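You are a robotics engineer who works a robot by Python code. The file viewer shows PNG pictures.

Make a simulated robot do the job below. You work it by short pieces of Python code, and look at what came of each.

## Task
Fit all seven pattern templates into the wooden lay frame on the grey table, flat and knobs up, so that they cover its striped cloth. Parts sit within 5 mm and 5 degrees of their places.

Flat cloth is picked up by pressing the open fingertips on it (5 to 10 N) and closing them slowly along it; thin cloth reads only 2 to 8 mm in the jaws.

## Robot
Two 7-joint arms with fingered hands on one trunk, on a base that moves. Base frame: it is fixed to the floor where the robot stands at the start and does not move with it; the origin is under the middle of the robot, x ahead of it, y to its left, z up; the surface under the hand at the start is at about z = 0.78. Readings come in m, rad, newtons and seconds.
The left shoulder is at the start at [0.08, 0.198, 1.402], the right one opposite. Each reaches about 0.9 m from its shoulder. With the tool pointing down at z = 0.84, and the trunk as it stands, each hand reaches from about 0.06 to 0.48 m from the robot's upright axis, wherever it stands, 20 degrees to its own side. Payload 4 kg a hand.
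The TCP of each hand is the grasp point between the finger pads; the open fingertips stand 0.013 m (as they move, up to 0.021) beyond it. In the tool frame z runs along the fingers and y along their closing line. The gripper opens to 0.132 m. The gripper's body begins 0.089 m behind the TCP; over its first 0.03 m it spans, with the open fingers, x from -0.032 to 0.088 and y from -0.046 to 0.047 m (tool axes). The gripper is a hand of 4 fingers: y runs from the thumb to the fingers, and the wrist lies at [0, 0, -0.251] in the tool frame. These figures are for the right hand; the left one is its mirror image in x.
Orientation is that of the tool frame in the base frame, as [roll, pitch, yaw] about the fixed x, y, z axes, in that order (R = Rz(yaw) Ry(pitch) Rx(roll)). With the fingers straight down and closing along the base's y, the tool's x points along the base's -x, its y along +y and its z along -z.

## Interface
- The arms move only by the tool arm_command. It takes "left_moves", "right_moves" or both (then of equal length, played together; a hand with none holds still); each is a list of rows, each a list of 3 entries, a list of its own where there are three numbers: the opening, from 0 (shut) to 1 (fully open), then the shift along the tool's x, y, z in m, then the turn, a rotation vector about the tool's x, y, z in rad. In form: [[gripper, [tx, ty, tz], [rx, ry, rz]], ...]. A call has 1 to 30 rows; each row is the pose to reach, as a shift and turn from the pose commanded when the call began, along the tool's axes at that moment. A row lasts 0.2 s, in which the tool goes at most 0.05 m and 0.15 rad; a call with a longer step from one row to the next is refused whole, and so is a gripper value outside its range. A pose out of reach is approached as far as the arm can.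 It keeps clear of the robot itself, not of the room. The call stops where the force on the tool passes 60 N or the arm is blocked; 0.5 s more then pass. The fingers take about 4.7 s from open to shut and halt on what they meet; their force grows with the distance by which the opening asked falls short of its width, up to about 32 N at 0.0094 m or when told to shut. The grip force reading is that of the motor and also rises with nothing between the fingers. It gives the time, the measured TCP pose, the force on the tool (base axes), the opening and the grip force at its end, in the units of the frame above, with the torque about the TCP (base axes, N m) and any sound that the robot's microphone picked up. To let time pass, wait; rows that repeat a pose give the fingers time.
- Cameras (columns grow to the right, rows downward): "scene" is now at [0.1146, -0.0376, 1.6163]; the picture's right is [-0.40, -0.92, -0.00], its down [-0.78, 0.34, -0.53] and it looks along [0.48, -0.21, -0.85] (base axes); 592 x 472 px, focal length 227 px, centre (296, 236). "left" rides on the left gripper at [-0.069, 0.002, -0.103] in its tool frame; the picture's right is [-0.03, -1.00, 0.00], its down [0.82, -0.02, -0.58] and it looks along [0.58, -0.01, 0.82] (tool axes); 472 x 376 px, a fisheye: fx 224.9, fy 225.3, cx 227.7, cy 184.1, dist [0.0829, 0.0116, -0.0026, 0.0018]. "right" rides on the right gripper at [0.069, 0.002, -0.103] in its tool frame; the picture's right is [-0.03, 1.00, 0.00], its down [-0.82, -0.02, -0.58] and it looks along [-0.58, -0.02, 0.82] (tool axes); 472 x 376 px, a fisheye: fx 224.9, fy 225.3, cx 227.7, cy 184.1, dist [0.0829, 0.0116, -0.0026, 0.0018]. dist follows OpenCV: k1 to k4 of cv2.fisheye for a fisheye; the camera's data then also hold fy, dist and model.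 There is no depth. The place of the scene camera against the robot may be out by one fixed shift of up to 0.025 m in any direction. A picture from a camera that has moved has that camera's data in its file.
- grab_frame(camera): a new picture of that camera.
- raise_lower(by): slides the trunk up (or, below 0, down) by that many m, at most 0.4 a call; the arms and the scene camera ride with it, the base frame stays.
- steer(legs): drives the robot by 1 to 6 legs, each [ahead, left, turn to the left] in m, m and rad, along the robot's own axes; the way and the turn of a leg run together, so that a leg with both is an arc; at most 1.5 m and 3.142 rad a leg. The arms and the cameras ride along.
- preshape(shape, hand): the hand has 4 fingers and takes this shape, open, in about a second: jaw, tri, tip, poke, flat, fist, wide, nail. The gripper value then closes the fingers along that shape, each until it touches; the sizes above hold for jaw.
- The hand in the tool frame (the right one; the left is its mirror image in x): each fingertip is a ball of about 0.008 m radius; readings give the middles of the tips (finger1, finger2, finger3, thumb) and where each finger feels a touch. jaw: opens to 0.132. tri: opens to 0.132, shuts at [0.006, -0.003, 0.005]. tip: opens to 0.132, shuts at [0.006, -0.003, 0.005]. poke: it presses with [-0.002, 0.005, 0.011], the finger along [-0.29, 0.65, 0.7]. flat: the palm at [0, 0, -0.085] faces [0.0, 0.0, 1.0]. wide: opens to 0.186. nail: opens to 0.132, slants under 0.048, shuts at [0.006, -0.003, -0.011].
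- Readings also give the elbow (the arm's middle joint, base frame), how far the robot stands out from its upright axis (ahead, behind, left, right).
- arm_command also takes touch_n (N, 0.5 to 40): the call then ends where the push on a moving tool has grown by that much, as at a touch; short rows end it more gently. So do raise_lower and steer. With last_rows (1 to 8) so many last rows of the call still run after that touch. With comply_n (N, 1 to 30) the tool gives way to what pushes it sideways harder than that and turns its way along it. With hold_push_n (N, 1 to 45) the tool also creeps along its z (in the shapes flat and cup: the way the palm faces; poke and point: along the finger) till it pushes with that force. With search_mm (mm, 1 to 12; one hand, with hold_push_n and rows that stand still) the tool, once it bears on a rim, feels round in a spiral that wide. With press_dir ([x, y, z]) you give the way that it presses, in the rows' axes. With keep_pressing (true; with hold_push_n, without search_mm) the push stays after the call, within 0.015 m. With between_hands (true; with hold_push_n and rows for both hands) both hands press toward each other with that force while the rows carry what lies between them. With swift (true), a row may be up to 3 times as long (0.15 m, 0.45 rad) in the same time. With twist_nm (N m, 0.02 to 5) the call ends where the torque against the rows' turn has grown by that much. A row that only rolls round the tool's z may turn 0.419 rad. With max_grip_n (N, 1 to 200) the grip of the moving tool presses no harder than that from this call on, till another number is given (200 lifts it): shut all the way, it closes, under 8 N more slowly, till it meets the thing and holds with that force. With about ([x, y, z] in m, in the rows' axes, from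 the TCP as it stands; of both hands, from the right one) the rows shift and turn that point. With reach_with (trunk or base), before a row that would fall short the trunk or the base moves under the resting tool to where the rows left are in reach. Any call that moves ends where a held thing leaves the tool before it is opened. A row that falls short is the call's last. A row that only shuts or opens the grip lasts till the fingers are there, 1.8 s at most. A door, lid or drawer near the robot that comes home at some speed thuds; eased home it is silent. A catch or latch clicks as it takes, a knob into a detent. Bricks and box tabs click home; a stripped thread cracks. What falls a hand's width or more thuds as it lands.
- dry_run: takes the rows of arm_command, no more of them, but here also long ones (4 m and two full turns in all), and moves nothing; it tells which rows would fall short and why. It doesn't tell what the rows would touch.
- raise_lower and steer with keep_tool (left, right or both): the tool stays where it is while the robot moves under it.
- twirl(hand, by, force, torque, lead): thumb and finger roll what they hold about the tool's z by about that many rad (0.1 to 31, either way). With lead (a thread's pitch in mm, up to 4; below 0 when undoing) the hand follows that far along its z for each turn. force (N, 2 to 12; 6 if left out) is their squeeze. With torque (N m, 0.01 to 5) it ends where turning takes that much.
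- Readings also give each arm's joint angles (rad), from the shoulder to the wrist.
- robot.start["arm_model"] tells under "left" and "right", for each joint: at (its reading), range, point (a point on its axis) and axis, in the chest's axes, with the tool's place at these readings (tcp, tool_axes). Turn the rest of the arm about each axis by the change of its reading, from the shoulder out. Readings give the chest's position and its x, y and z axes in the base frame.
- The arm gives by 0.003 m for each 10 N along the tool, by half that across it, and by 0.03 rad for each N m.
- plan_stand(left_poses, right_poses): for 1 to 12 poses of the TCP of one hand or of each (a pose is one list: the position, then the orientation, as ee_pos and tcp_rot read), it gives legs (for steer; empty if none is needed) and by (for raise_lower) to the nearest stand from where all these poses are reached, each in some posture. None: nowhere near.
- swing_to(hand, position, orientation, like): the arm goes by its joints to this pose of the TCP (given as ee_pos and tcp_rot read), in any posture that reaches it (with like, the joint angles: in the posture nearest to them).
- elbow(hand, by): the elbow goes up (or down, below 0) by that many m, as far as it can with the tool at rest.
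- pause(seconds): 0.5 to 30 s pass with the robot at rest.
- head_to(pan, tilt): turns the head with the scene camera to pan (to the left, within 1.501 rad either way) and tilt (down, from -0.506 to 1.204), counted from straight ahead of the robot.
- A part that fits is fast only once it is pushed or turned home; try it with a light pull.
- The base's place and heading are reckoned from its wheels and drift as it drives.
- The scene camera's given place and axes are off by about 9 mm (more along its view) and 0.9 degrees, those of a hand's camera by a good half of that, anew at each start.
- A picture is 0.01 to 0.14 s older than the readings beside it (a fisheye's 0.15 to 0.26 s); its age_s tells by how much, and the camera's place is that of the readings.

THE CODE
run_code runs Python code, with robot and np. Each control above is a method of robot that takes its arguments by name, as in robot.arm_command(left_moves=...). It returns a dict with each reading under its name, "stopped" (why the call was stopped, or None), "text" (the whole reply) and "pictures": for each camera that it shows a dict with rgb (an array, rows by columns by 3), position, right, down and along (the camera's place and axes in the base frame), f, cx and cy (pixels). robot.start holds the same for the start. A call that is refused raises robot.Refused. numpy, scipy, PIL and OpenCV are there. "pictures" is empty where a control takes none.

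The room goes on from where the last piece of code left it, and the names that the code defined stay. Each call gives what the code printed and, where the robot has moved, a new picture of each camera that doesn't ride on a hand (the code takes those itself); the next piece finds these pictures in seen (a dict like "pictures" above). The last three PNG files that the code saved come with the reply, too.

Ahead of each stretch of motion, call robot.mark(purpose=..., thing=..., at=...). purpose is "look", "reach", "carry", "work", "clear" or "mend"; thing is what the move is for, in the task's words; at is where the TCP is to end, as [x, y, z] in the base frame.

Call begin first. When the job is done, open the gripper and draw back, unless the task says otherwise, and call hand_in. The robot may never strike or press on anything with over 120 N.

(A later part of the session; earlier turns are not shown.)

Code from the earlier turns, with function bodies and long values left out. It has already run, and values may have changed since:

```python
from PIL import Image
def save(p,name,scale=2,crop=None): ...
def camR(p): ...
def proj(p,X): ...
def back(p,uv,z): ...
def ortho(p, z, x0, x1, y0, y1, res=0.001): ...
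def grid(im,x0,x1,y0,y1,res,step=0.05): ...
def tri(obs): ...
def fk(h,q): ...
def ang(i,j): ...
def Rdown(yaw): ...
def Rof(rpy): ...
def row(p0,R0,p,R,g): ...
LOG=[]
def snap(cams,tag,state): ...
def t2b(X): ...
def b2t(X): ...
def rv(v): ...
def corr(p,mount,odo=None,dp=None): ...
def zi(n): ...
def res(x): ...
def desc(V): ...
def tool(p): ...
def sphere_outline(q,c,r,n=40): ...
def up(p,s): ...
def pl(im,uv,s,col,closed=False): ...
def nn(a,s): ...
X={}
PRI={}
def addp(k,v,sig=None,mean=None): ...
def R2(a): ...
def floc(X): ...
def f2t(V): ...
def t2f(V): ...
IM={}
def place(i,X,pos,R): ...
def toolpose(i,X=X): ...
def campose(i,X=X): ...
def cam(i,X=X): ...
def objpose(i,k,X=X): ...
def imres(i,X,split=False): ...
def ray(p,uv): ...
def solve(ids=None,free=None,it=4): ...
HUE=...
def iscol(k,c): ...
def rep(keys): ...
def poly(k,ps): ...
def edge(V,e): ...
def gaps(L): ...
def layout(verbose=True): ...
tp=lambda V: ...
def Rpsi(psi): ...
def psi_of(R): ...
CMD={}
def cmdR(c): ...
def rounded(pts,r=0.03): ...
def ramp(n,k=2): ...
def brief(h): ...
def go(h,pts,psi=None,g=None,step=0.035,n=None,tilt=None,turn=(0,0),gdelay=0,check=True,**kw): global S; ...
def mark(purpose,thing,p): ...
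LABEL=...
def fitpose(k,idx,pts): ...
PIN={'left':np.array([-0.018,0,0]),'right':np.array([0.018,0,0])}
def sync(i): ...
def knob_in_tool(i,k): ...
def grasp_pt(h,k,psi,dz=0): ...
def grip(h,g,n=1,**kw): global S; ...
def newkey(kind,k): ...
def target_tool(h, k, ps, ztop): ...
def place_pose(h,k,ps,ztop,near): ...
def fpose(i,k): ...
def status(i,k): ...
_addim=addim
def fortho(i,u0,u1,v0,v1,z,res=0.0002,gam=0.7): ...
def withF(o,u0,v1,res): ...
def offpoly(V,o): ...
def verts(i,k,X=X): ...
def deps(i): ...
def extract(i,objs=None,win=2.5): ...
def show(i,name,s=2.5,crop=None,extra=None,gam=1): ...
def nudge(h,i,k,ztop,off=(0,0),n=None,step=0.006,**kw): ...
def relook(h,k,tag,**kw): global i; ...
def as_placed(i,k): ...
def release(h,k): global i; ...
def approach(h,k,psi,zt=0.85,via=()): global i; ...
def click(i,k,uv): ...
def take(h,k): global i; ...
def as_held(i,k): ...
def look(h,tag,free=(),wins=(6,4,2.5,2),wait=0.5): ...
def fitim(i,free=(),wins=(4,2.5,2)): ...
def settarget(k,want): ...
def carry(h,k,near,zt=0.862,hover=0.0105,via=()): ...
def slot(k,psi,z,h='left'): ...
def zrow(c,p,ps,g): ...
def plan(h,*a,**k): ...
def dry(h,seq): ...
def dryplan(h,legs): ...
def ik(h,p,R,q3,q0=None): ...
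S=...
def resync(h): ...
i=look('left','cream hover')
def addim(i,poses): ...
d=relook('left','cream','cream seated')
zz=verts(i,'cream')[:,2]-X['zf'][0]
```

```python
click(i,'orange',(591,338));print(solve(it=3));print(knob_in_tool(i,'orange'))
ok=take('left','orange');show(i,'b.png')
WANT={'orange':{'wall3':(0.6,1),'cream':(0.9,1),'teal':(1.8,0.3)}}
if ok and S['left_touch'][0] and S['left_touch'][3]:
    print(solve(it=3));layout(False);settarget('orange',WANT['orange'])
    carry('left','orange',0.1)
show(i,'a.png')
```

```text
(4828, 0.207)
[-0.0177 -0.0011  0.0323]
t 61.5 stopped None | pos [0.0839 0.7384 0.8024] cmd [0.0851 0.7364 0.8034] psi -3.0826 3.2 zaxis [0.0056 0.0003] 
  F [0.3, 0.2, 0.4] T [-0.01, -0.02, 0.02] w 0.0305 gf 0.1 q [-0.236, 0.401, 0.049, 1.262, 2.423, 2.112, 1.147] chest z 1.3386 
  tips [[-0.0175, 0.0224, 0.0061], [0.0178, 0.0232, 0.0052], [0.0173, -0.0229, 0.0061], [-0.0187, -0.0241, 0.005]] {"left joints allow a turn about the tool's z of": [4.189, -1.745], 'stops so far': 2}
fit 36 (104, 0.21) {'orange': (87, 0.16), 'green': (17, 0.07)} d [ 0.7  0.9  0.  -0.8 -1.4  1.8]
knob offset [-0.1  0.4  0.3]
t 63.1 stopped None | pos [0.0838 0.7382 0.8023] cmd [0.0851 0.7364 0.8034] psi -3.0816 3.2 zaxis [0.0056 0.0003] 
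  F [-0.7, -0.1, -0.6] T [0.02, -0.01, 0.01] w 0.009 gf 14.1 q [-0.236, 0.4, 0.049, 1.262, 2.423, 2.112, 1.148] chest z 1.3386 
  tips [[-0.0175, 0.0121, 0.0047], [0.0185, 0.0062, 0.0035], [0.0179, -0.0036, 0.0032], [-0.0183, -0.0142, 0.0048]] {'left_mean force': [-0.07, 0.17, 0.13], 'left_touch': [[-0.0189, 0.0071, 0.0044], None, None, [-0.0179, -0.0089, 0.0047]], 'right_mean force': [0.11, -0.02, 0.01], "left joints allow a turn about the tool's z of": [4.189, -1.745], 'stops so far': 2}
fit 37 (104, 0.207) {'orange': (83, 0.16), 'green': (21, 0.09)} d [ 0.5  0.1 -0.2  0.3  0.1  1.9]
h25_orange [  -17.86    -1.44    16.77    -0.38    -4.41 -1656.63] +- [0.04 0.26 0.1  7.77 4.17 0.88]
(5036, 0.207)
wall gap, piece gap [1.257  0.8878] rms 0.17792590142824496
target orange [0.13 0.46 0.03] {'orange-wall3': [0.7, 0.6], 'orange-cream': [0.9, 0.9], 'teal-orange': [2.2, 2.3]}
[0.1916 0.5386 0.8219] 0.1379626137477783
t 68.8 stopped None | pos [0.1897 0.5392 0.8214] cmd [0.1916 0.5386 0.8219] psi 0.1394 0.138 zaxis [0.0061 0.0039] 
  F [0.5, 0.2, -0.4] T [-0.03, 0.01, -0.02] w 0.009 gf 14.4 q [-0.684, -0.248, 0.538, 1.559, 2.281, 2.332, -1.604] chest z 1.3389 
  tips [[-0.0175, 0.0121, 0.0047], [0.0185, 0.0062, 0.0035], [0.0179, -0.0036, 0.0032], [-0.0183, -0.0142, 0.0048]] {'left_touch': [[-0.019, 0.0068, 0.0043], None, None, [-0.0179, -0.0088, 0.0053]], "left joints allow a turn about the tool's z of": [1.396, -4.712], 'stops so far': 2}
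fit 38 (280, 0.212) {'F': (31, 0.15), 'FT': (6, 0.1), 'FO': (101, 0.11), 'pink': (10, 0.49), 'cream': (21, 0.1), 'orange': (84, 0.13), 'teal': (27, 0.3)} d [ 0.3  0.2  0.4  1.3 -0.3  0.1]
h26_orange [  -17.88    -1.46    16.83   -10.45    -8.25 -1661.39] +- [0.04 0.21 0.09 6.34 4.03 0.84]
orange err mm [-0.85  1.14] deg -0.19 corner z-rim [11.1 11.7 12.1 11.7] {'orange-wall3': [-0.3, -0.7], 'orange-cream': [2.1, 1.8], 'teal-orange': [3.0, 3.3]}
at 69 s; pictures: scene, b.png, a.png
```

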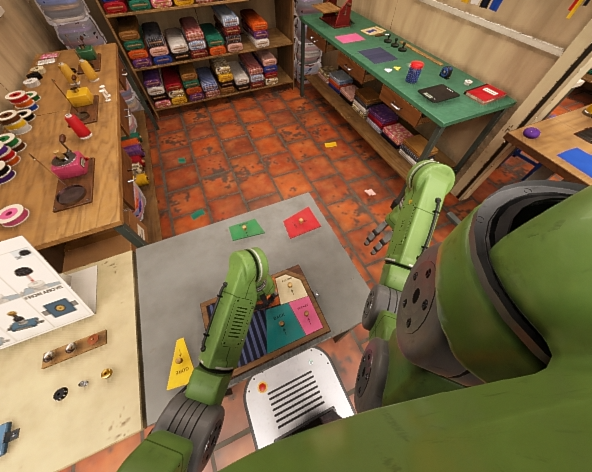

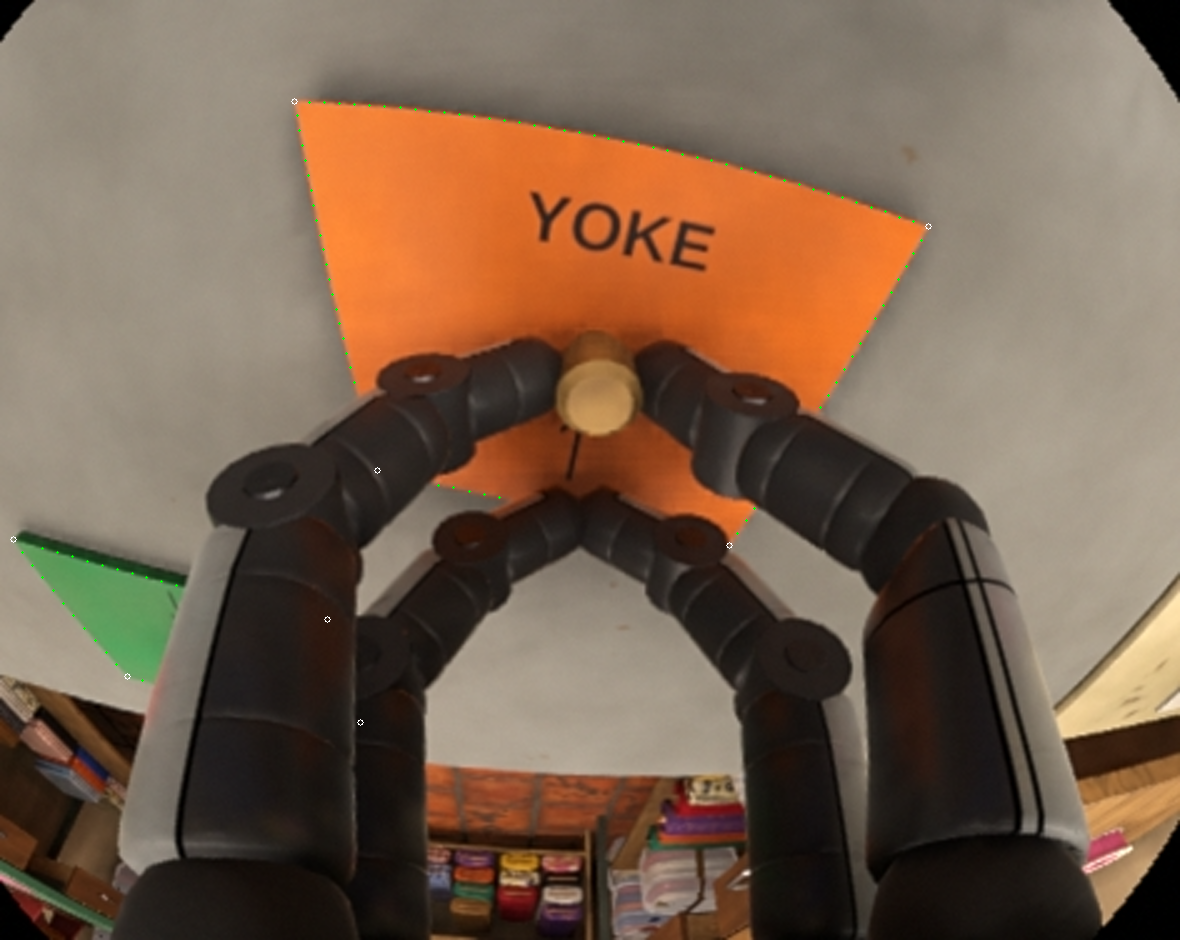

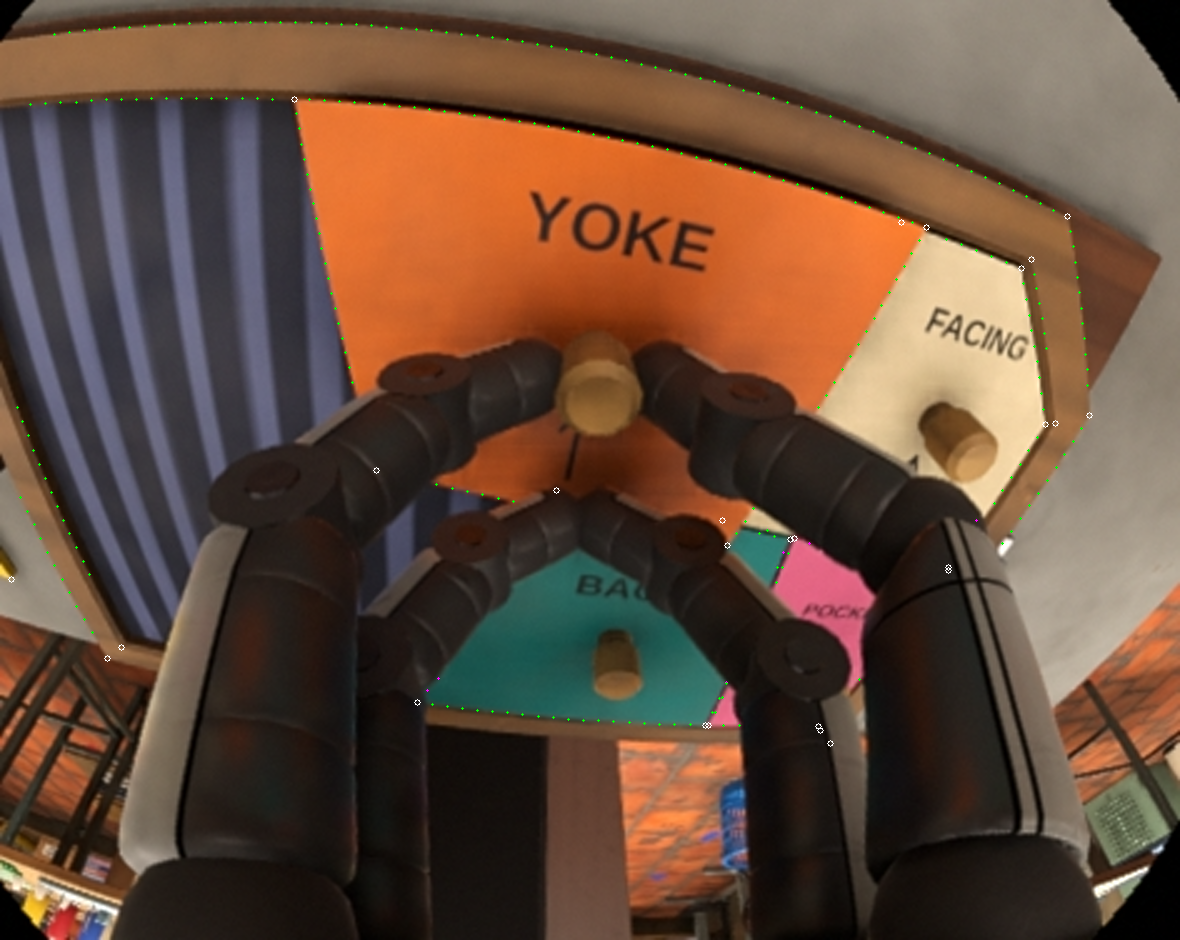

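```python
print(solve(it=2));settarget('orange',WANT['orange']);status(i,'orange')
nudge('left',i,'orange',X['zf'][0]+0.0004,off=(-0.0005,-0.0003),step=0.004,touch_n=4)
d=relook('left','orange','orange in');show(i,'a.png')
```

```text
(5316, 0.208)
target orange [0.   0.54 0.03] {'orange-wall3': [0.7, 0.6], 'orange-cream': [0.9, 0.9], 'teal-orange': [2.2, 2.3]}
orange err mm [-0.85  1.16] deg -0.2 corner z-rim [11.1 11.5 12.  11.7] {'orange-wall3': [-0.3, -0.8], 'orange-cream': [2.1, 1.8], 'teal-orange': [3.1, 3.4]}
t 70.3 stopped None | pos [0.1912 0.5364 0.8094] cmd [0.1912 0.5382 0.8109] psi 0.1414 0.1414 zaxis [0.006  0.0049] 
  F [-0.5, 0.3, 0.4] T [0.02, -0.01, 0.01] w 0.009 gf 13.9 q [-0.688, -0.239, 0.503, 1.553, 2.32, 2.276, -1.562] chest z 1.3389 
  tips [[-0.0175, 0.0121, 0.0047], [0.0185, 0.0062, 0.0035], [0.0179, -0.0036, 0.0032], [-0.0183, -0.0142, 0.0048]] {'left_touch': [[-0.0191, 0.0071, 0.0049], None, None, [-0.0178, -0.0083, 0.0052]], "left joints allow a turn about the tool's z of": [1.571, -4.538], 'stops so far': 2}
fit 39 (281, 0.209) {'F': (29, 0.08), 'FT': (13, 0.12), 'FO': (81, 0.1), 'pink': (10, 0.81), 'cream': (30, 0.23), 'orange': (84, 0.14), 'teal': (34, 0.47)} d [ 0.7 -0.3 -1.5  0.7 -1.1 -0.6]
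h27_orange [  -17.72    -1.54    16.87   -12.36    -4.31 -1662.01] +- [0.04 0.21 0.08 6.08 3.62 0.81]
orange err mm [-0.58  0.14] deg -0.14 corner z-rim [-1.1 -0.3 -0.3 -0.9] {'orange-wall3': [0.7, 0.3], 'orange-cream': [1.6, 1.4], 'teal-orange': [2.1, 2.4]}
at 70 s; pictures: scene, a.png
```

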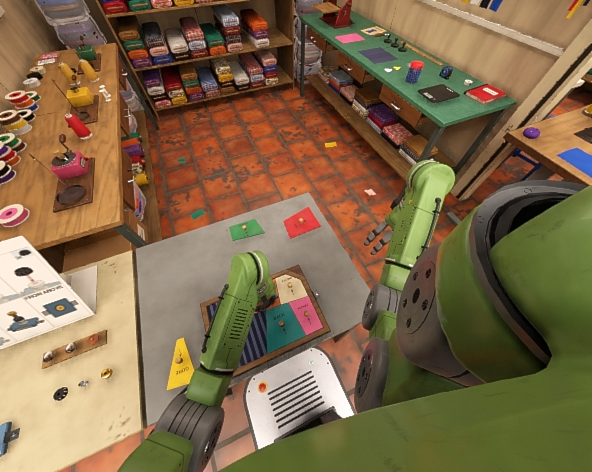

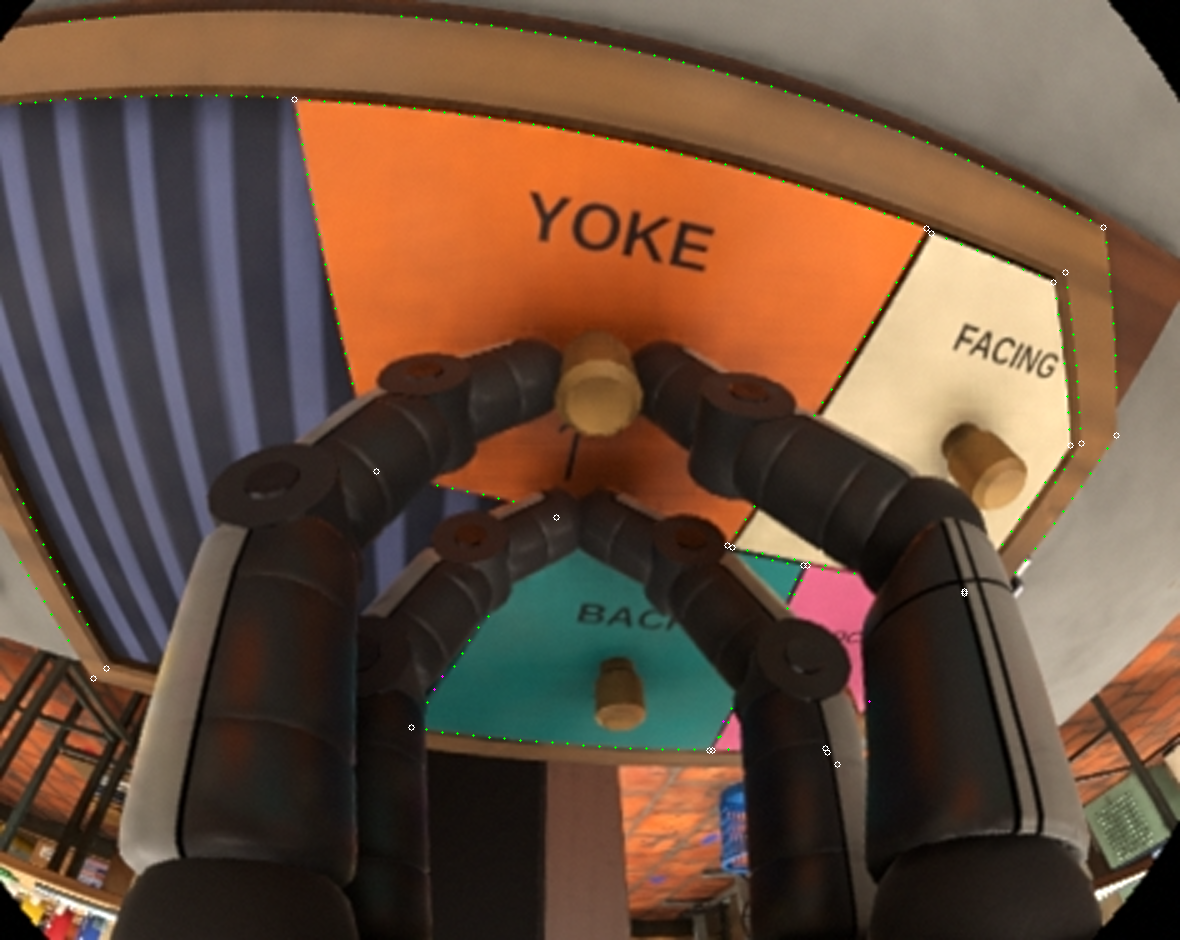

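```python
nudge('left',i,'orange',X['zf'][0],off=(0.0007,0))
d=relook('left','orange','orange seated');zz=verts(i,'orange')[:,2]-X['zf'][0]
if np.all(abs(d[:2])<0.0015) and zz.max()<0.0012: release('left','orange')
show(i,'a.png')
print('card bottom',b2t(back(LOG[0],[(100,237),(200,228),(205,197)],0.78)))
Xc,e=tri([(LOG[0],(182,156)),(LOG[3],(51,251))]);print('card top right',b2t(Xc),e)
print('things',b2t(back(LOG[0],[(185,247),(133,288),(80,290),(192,270),(10,308)],0.79)))
```

```text
t 71.2 stopped None | pos [0.1919 0.5388 0.8101] cmd [0.1923 0.5386 0.8105] psi 0.1404 0.1439 zaxis [0.0078 0.0062] 
  F [-0.2, 1.0, 1.3] T [0.03, -0.03, 0.03] w 0.0089 gf 14.7 q [-0.689, -0.236, 0.503, 1.55, 2.32, 2.274, -1.56] chest z 1.3389 
  tips [[-0.0175, 0.0121, 0.0047], [0.0185, 0.0062, 0.0035], [0.0179, -0.0036, 0.0032], [-0.0183, -0.0142, 0.0048]] {'left_touch': [[-0.0186, 0.0072, 0.0053], None, None, [-0.0184, -0.0087, 0.0053]], "left joints allow a turn about the tool's z of": [1.571, -4.538], 'stops so far': 2}
fit 40 (278, 0.207) {'F': (28, 0.1), 'FT': (13, 0.1), 'FO': (78, 0.12), 'pink': (12, 0.95), 'cream': (31, 0.24), 'orange': (82, 0.11), 'teal': (34, 0.47)} d [-0.3 -0.2 -0.8  0.8 -0.2 -1.3]
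h28_orange [  -17.74    -1.51    17.12   -17.24    -8.42 -1661.79] +- [0.04 0.21 0.08 6.44 4.18 0.86]
orange err mm [ 0.63 -0.18] deg -0.17 corner z-rim [-2.  -0.7 -0.3 -1.3] {'orange-wall3': [1.0, 0.6], 'orange-cream': [0.4, 0.1], 'teal-orange': [1.9, 2.2]}
t 72.4 stopped None | pos [0.192  0.5386 0.8101] cmd [0.1923 0.5386 0.8105] psi 0.1404 0.1439 zaxis [0.0078 0.0062] 
  F [-0.6, -0.4, 0.6] T [-0.01, -0.04, -0.03] w 0.0306 gf 0.1 q [-0.689, -0.236, 0.501, 1.55, 2.32, 2.274, -1.56] chest z 1.3389 
  tips [[-0.0186, 0.0226, 0.0048], [0.0177, 0.0223, 0.005], [0.0184, -0.0218, 0.005], [-0.0185, -0.0241, 0.005]] {'left_mean force': [-0.04, 0.03, 0.39], 'right_mean force': [-0.02, -0.1, -0.05], "left joints allow a turn about the tool's z of": [1.571, -4.538], 'stops so far': 2}
fit 41 (300, 0.379) {'F': (29, 0.53), 'FT': (13, 0.13), 'FO': (74, 0.2), 'pink': (16, 0.55), 'cream': (40, 0.49), 'orange': (82, 0.18), 'teal': (46, 0.38)} d [-0.4  0.2 -1.  -0.5 -2.1  0.1]
orange err mm [ 0.36 -0.21] deg -0.06 corner z-rim [-0.8 -0.8 -0.8 -0.8] {'orange-wall3': [0.9, 0.8], 'orange-cream': [0.6, 0.5], 'teal-orange': [2.0, 2.2]}
card bottom [[-0.7699  0.7377  0.78  ]
 [-0.3451  0.729   0.78  ]
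 [-0.3374  0.9102  0.78  ]]
card top right [-0.3317  0.8845  1.0326] [array([1.5, 1.8]), array([-3.2, -1.4])]
things [[-0.3942  0.633   0.79  ]
 [-0.5659  0.4785  0.79  ]
 [-0.7604  0.4963  0.79  ]
 [-0.3542  0.5239  0.79  ]
 [-0.9851  0.4592  0.79  ]]
at 72 s; pictures: scene, a.png
```

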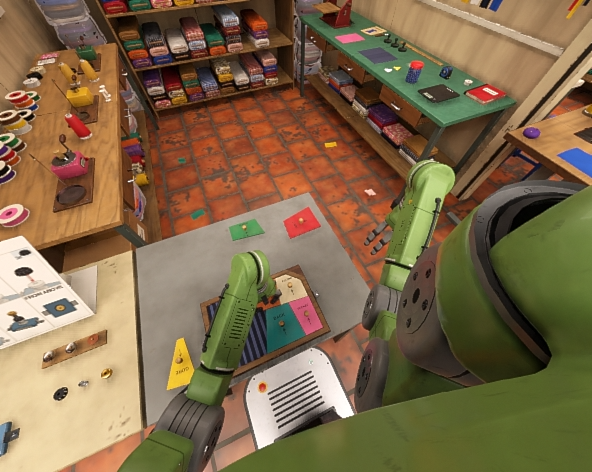

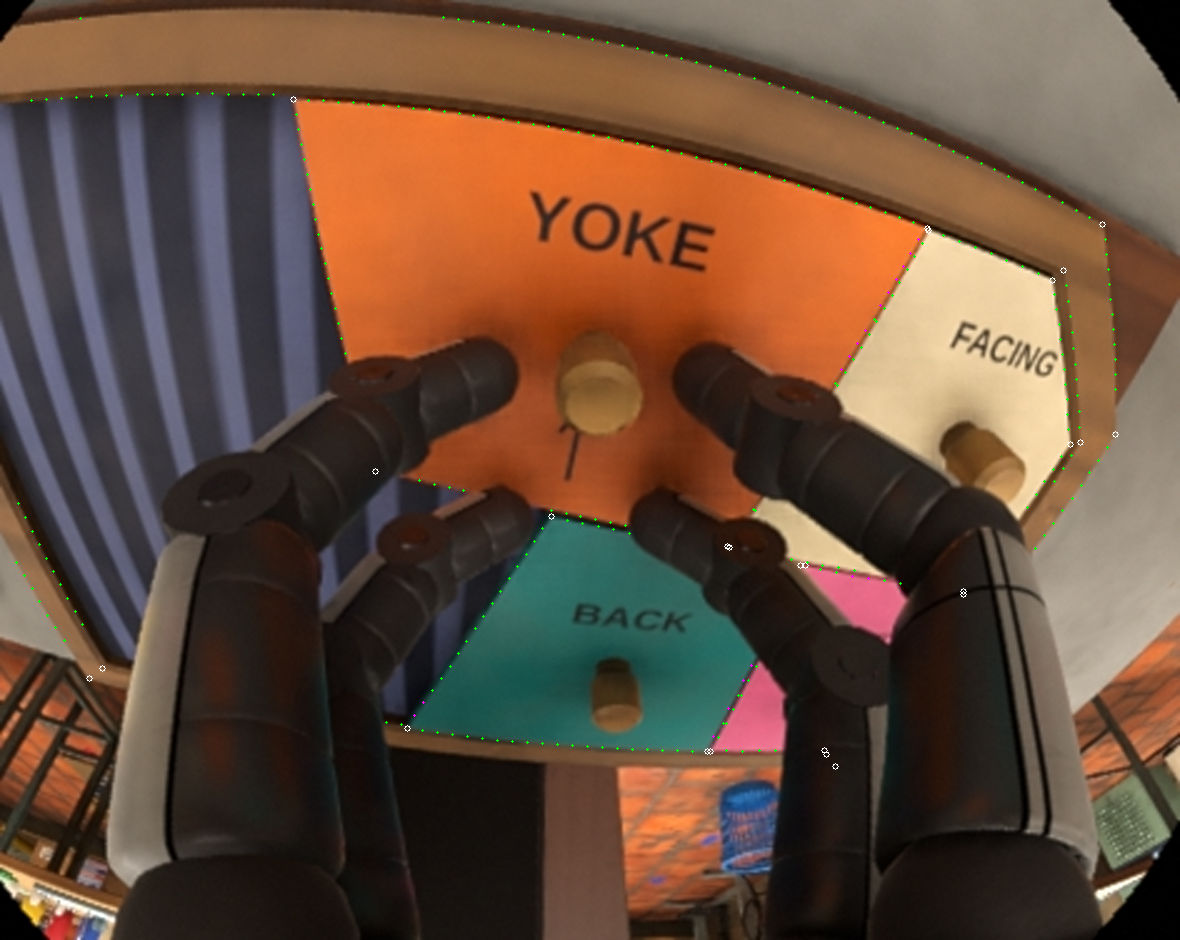

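```python
print(solve(it=2));sync(i)
gp=grasp_pt('right','red',1.6);mark('reach',LABEL['red'],gp)
S=robot.preshape(shape='tip',hand='right')
CMD['right']['p']=b2t(S['right_ee_pos']);print(CMD['right'])
c=CMD['left']['p']
rl,nl=plan('left',[[c[0],c[1],0.87],[0.0,0.65,0.91],[-0.27,0.59,0.94],[-0.40,0.42,0.95]],psi=1.7,step=0.042,turn=(0.05,0))
rr,nr=plan('right',[gp+[0.01,-0.01,0.055],gp+[0,0,0.03]],psi=1.6,g=0.23,tilt=[0,0,0],n=len(rl),turn=(0,0.01))
d=robot.dry_run(left_moves=rl,right_moves=rr)['text'];print(len(rl),len(rr),d)
assert d.startswith('every row')
S=robot.arm_command(left_moves=rl,right_moves=rr);CMD['left']=nl;CMD['right']=nr;brief('left');brief('right')
i=look('right','red hover');print(knob_in_tool(i,'red'));show(i,'a.png')
```

```text
(6175, 0.214)
{'p': array([0.6289, 0.5209, 0.9254]), 'psi': np.float64(-0.0054116878886870026), 'tilt': array([-0.0016,  0.0006, -0.    ]), 'g': 1.0}
21 21 every row is in reach
left fingertips at the last pose, as now bent (base frame): [[0.493, 0.291, 0.94], [0.488, 0.256, 0.94], [0.532, 0.249, 0.94], [0.539, 0.284, 0.94]]
right fingertips at the last pose, as now bent (base frame): [[0.562, -0.619, 0.829], [0.57, -0.584, 0.829], [0.714, -0.62, 0.829], [0.705, -0.655, 0.829]]
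t 78.5 stopped None | pos [-0.4008  0.4205  0.9451] cmd [-0.4   0.42  0.95] psi 1.7006 1.7 zaxis [0.0096 0.0039] 
  F [-0.5, 0.0, -0.8] T [0.0, -0.04, 0.0] w 0.0308 gf 0.0 q [1.199, -0.244, 1.096, 1.176, 1.939, 2.768, -2.272] chest z 1.3401 
  tips [[-0.0186, 0.0226, 0.0048], [0.0184, 0.0224, 0.0049], [0.0164, -0.0234, 0.0049], [-0.0182, -0.0233, 0.0054]] {"left joints allow a turn about the tool's z of": [1.047, -5.236], "right joints allow a turn about the tool's z of": [3.84, -2.269], 'stops so far': 2}
t 78.5 stopped None | pos [0.4209 0.7831 0.8336] cmd [0.4217 0.7846 0.8333] psi 1.5986 1.6 zaxis [ 0.002  -0.0015] 
  F [0.2, -0.2, -0.6] T [-0.01, 0.02, 0.02] w 0.03 gf 0.1 q [0.108, 0.358, 0.487, 0.803, 2.47, 2.021, -0.813] chest z 1.3401 
  tips [[0.018, 0.0232, 0.0053], [-0.018, 0.0228, 0.0052], [-0.0183, -0.0222, 0.0042], [0.0182, -0.0235, 0.0055]] {"left joints allow a turn about the tool's z of": [1.047, -5.236], "right joints allow a turn about the tool's z of": [3.84, -2.269], 'stops so far': 2}
fit 42 (135, 0.192) {'FO': (5, 0.18), 'pink': (8, 0.14), 'cream': (19, 0.18), 'green': (21, 0.13), 'red': (82, 0.11)} d [ 0.2 -0.2 -1.6  1.  -0.9 -0.2]
[ 0.0193 -0.0013  0.0351]
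at 79 s; pictures: scene, a.png
```

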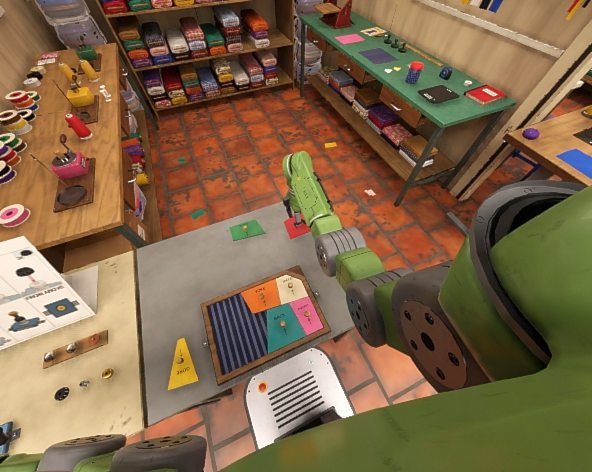

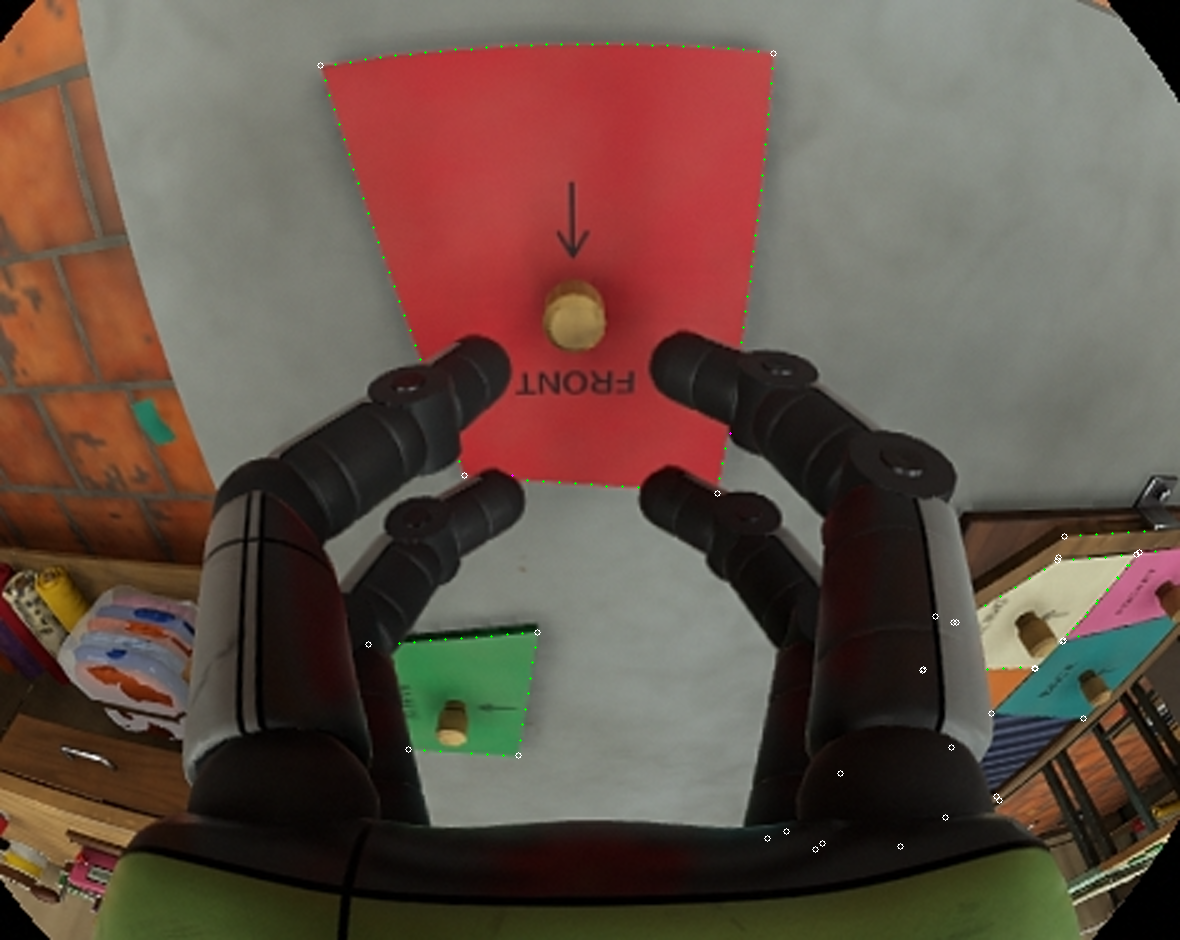

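```python
LABEL['green']='green CUFF template'
click(i,'red',(575,321));click(i,'green',(452,736));print(solve(it=3));print(knob_in_tool(i,'red'))
t,R=toolpose(i);im=(255*(up(LOG[i],5)/255.)**0.6).astype(np.uint8)
for f in S['right_fingertips']: pl(im,sphere_outline(cam(i),t+R@np.array(f),0.008),5,(0,255,0))
Image.fromarray(im[550:1200,600:1700]).save('b.png')
ok=take('right','red');show(i,'a.png')
```

```text
(6314, 0.216)
[ 0.0195 -0.0011  0.0354]
t 79.8 stopped None | pos [0.4215 0.7836 0.8033] cmd [0.4219 0.7844 0.8034] psi 1.5986 1.6 zaxis [ 0.0001 -0.0036] 
  F [-0.5, -0.4, 0.5] T [0.02, -0.02, -0.01] w 0.03 gf 0.0 q [0.11, 0.403, 0.396, 0.761, 2.532, 1.901, -0.754] chest z 1.3401 
  tips [[0.018, 0.0232, 0.0053], [-0.018, 0.0228, 0.0052], [-0.0183, -0.0222, 0.0042], [0.0182, -0.0235, 0.0055]] {"right joints allow a turn about the tool's z of": [3.665, -2.269], 'stops so far': 2}
fit 43 (119, 0.155) {'green': (15, 0.14), 'red': (91, 0.1), 'FO': (4, 0.28), 'cream': (9, 0.08)} d [ 0.5  0.6  3.9  1.5 -0.6  1.7]
knob offset [-0.5 -0.1  3.5]
NOT GRIPPED
at 80 s; pictures: scene, b.png, a.png
```

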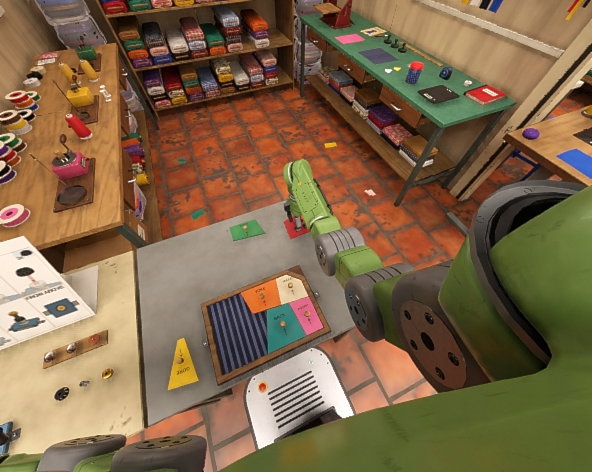

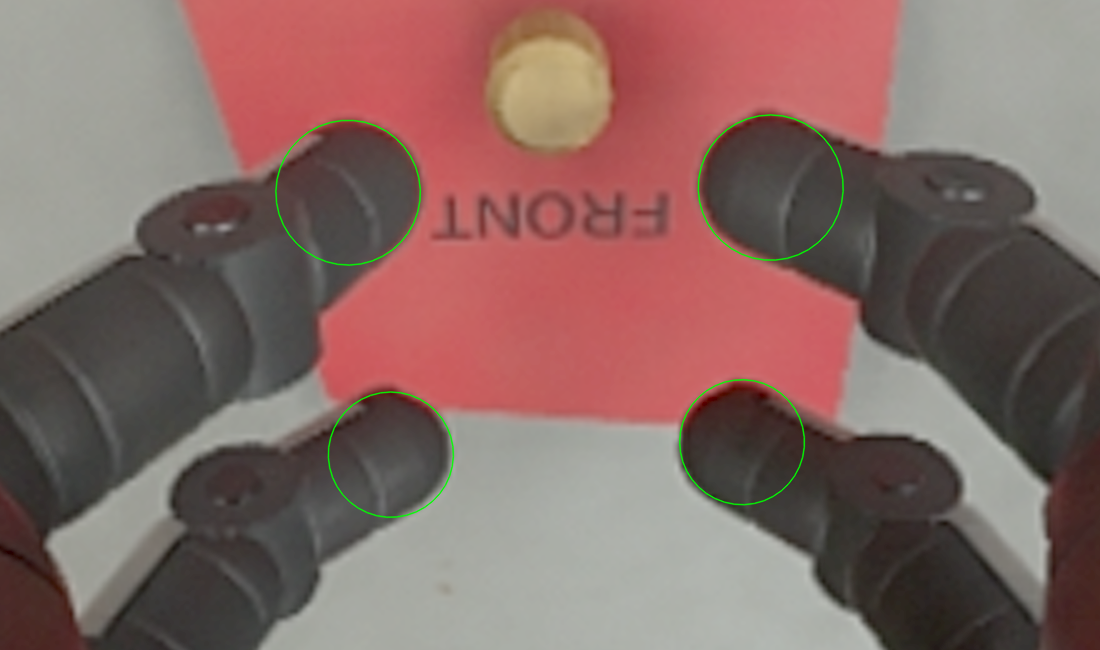

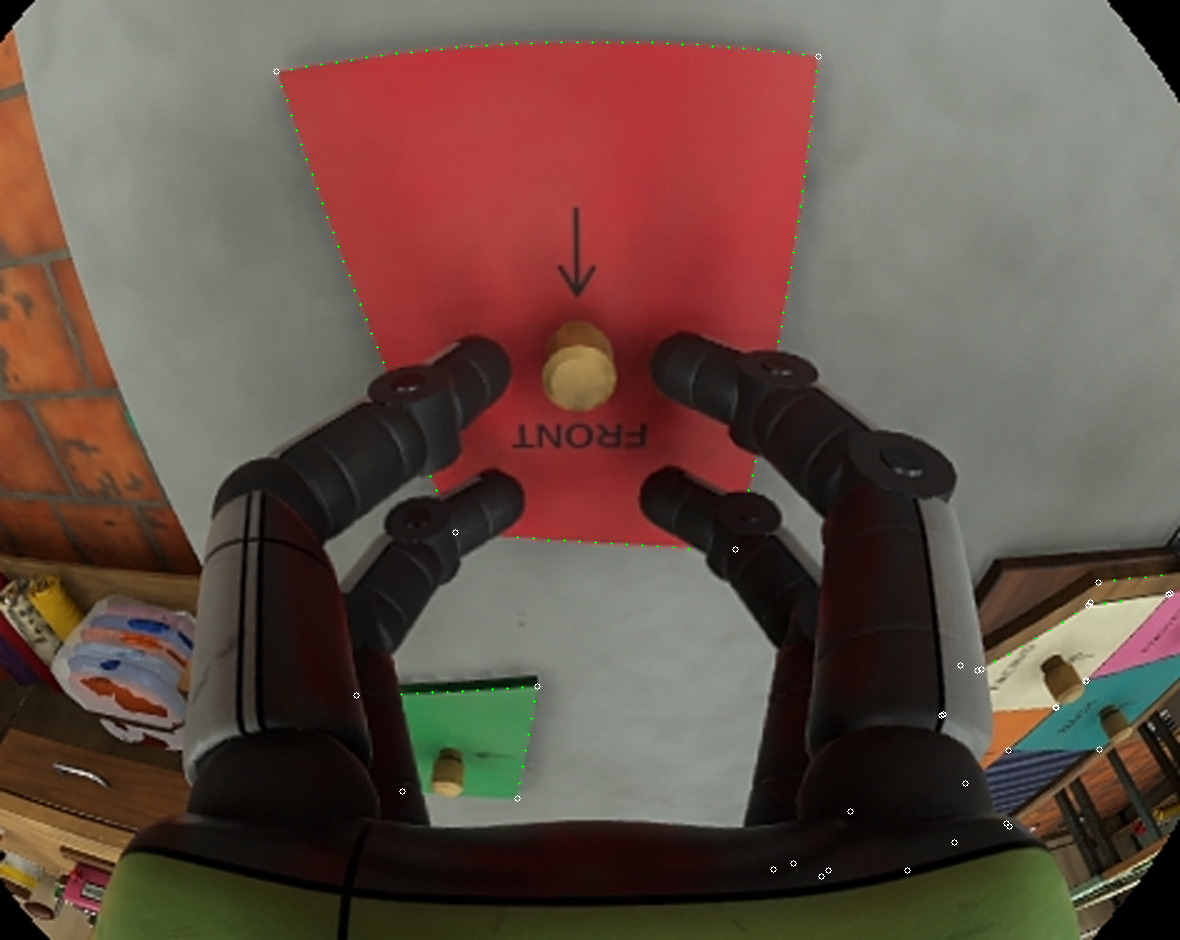

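```python
print([(j,LOG[j]['age_s']) for j in list(IM)[-12:]])
iold=i;i=look('right','red at2');print(LOG[i]['age_s'],LOG[i]['position']-LOG[iold]['position'],np.round((knob_in_tool(i,'red')-PIN['right']-[0,0,0.005])*1000,1))
```

```text
[(32, 0.16), (33, 0.176), (34, 0.158), (35, 0.155), (36, 0.17), (37, 0.185), (38, 0.162), (39, 0.177), (40, 0.159), (41, 0.158), (42, 0.192), (43, 0.19)]
fit 44 (118, 0.143) {'green': (15, 0.13), 'red': (90, 0.09), 'FO': (4, 0.25), 'cream': (9, 0.09)} d [ 0.4  0.6  3.9  1.6 -0.6  1.7]
0.19 [0. 0. 0.] [-0.5 -0.1  3.5]
at 80 s; pictures: none, as the robot has not moved
```

```python
del IM[iold]
X['d_%d'%i][:]=0
grip('right',0,max_grip_n=14);key=as_held(i,'red');del IM[i]
i=look('right','red gripped',[key]);rep([key]);show(i,'a.png')
def ramp(n,k=2):
    v=np.minimum(np.minimum(np.arange(1,n+1),np.arange(n,0,-1))/(k+1.),1);v=np.r_[v,0.012];return np.cumsum(v)/v.sum()
```

```text
t 81.7 stopped None | pos [0.4217 0.7837 0.8037] cmd [0.4219 0.7844 0.8034] psi 1.5986 1.6 zaxis [ 0.002  -0.0015] 
  F [-0.1, -0.4, 0.2] T [0.0, -0.02, -0.01] w 0.006 gf 7.9 q [0.11, 0.401, 0.398, 0.764, 2.532, 1.899, -0.754] chest z 1.3401 
  tips [[0.0173, 0.0133, 0.0048], [-0.0175, 0.0066, 0.0042], [-0.0187, -0.0058, 0.0031], [0.0183, -0.0119, 0.0047]] {'left_mean force': [0.09, -0.13, -0.23], 'right_mean force': [0.0, -0.25, -0.12], 'right_touch': [[0.0164, 0.0093, 0.0055], None, None, [0.0167, -0.0067, 0.0047]], "right joints allow a turn about the tool's z of": [3.665, -2.269], 'stops so far': 2}
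fit 45 (113, 0.121) {'FO': (3, 0.24), 'cream': (9, 0.15), 'green': (12, 0.1), 'red': (89, 0.07)} d [-0.7  0.8  1.1  1.2  0.7  2.3]
h30_red [ 16.49   0.8   18.6   -1.24   0.44 -23.61] +- [0.05 0.24 0.12 9.79 2.69 1.21]
at 82 s; pictures: scene, a.png
```

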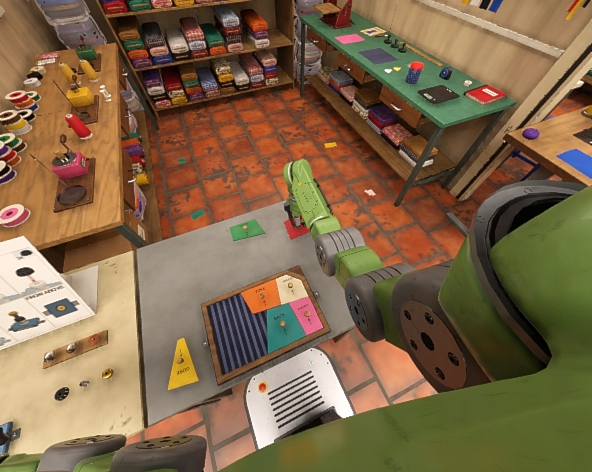

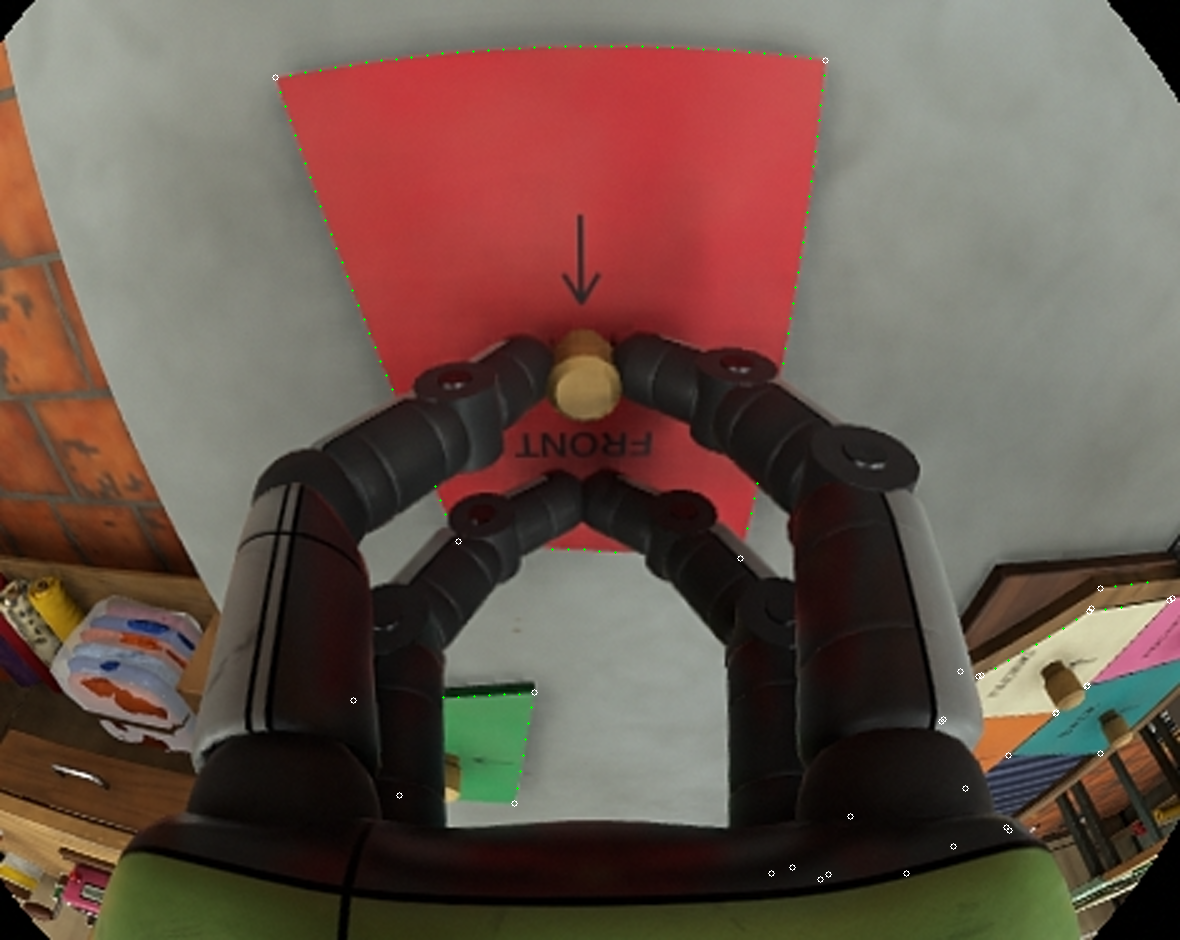

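```python
print(solve(it=2));layout(False)
WANT['red']={'wall0':(0.5,1),'wall4':(0.5,1)};settarget('red',WANT['red'])
carry('right','red',0);show(i,'a.png')
```

```text
(6427, 0.212)
wall gap, piece gap [1.2301 0.8487] rms 0.12516361102812162
target red [-0.73 -0.96  0.02] {'red-wall0': [0.5, 0.5], 'red-wall4': [0.5, 0.5]}
[0.0637 0.4746 0.8234] -0.008159454620025652
t 86.6 stopped None | pos [0.0642 0.4752 0.8235] cmd [0.0637 0.4746 0.8234] psi -0.0086 -0.0082 zaxis [ 0.0026 -0.002 ] 
  F [0.4, 0.0, -0.2] T [0.03, 0.02, 0.0] w 0.0067 gf 13.9 q [-0.974, -0.093, 0.344, 1.62, 2.241, 2.388, 1.648] chest z 1.3408 
  tips [[0.0173, 0.0133, 0.0048], [-0.0182, 0.0047, 0.0033], [-0.017, -0.0052, 0.004], [0.0183, -0.0119, 0.0047]] {'right_touch': [[0.0175, 0.0088, 0.0049], None, None, [0.0172, -0.0063, 0.0047]], "right joints allow a turn about the tool's z of": [1.396, -4.887], 'stops so far': 2}
fit 46 (297, 0.366) {'FO': (36, 0.42), 'yellow': (51, 0.44), 'pink': (9, 0.53), 'cream': (24, 0.33), 'orange': (20, 0.5), 'teal': (53, 0.25), 'red': (86, 0.1), 'F': (18, 0.18)} d [-2.2 -0.  -1.1 -2.9  0.5  0.1]
h31_red [ 16.22   0.45  18.12   5.34   3.73 -22.5 ] +- [0.04 0.24 0.12 9.29 2.59 1.  ]
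red err mm [ 0.46 -0.74] deg 0.01 corner z-rim [10.   9.7 11.  11. ] {'red-wall0': [-0.3, -0.2], 'red-wall4': [1.0, 0.9]}
at 87 s; pictures: scene, a.png
```

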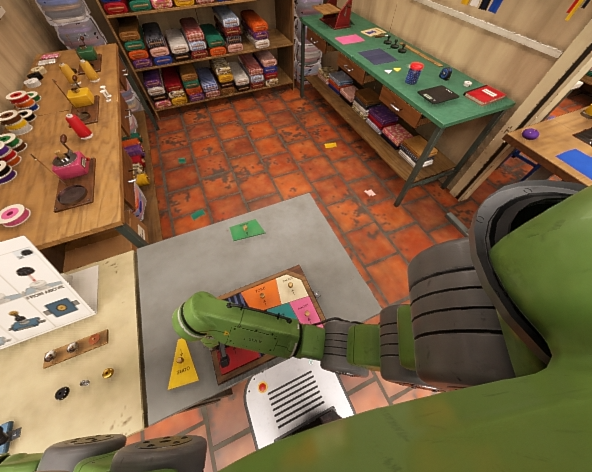

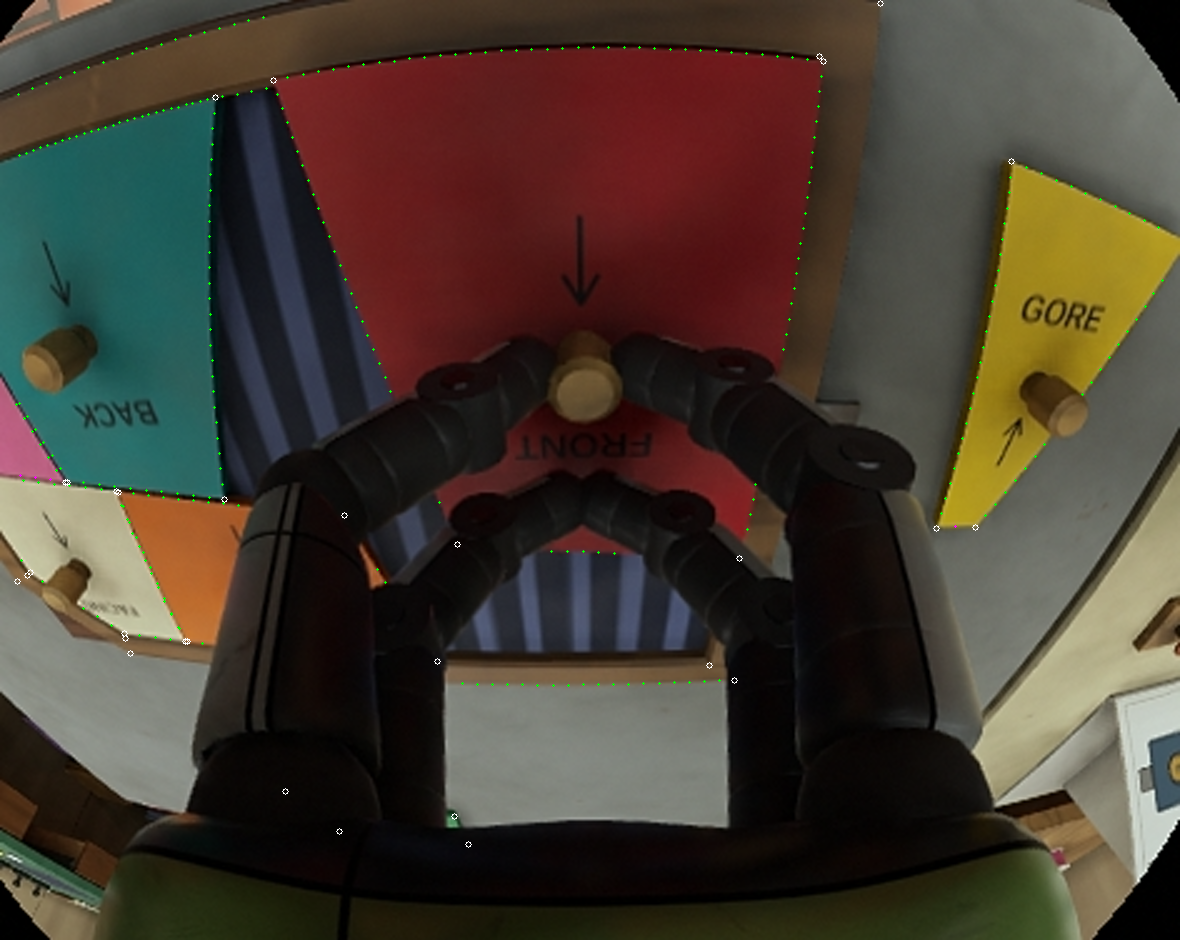

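```python
click(i,'yellow',(1069,415));click(i,'teal',(43,369))
print(solve(it=3));layout(False);settarget('red',WANT['red']);d=status(i,'red');assert np.all(abs(d[:2])<0.002)
nudge('right',i,'red',X['zf'][0]+0.0001,off=(0.0001,0.0001),step=0.004,touch_n=4)
d=relook('right','red','red in');show(i,'a.png',gam=0.7)
```

```text
(6728, 0.213)
wall gap, piece gap [1.0866 1.0084] rms 0.12463313477674784
target red [-0.6  -0.76  0.02] {'red-wall0': [0.5, 0.5], 'red-wall4': [0.5, 0.5]}
red err mm [ 0.64 -0.8 ] deg 0.01 corner z-rim [10.2 10.  11.1 11. ] {'red-wall0': [-0.3, -0.3], 'red-wall4': [1.2, 1.1]}
t 88.1 stopped None | pos [0.0628 0.4761 0.8124] cmd [0.0632 0.475  0.8119] psi -0.0086 -0.0083 zaxis [ 0.0016 -0.002 ] 
  F [0.0, -1.7, 0.4] T [0.03, -0.02, 0.03] w 0.0067 gf 13.8 q [-0.974, -0.079, 0.311, 1.606, 2.283, 2.327, 1.689] chest z 1.3408 
  tips [[0.018, 0.0132, 0.0048], [-0.0182, 0.0047, 0.0033], [-0.017, -0.0052, 0.004], [0.0183, -0.0119, 0.0047]] {'right_touch': [[0.0173, 0.0086, 0.0056], None, None, [0.0169, -0.0069, 0.0051]], "right joints allow a turn about the tool's z of": [1.222, -4.887], 'stops so far': 2}
fit 47 (308, 0.283) {'F': (8, 0.3), 'FT': (39, 0.25), 'FO': (30, 0.19), 'yellow': (48, 0.13), 'pink': (4, 0.21), 'cream': (22, 0.21), 'orange': (21, 0.36), 'teal': (50, 0.27), 'red': (86, 0.12)} d [-0.7 -0.7  1.2 -1.6  1.4 -0.8]
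h32_red [ 16.49   1.05  18.06   1.64   4.38 -21.38] +- [0.04 0.23 0.1  9.02 2.38 0.95]
red err mm [-0.58  0.56] deg 0.1 corner z-rim [-1.  -1.3 -0.5 -0.5] {'red-wall0': [0.9, 1.2], 'red-wall4': [-0.2, 0.0]}
at 88 s; pictures: scene, a.png
```

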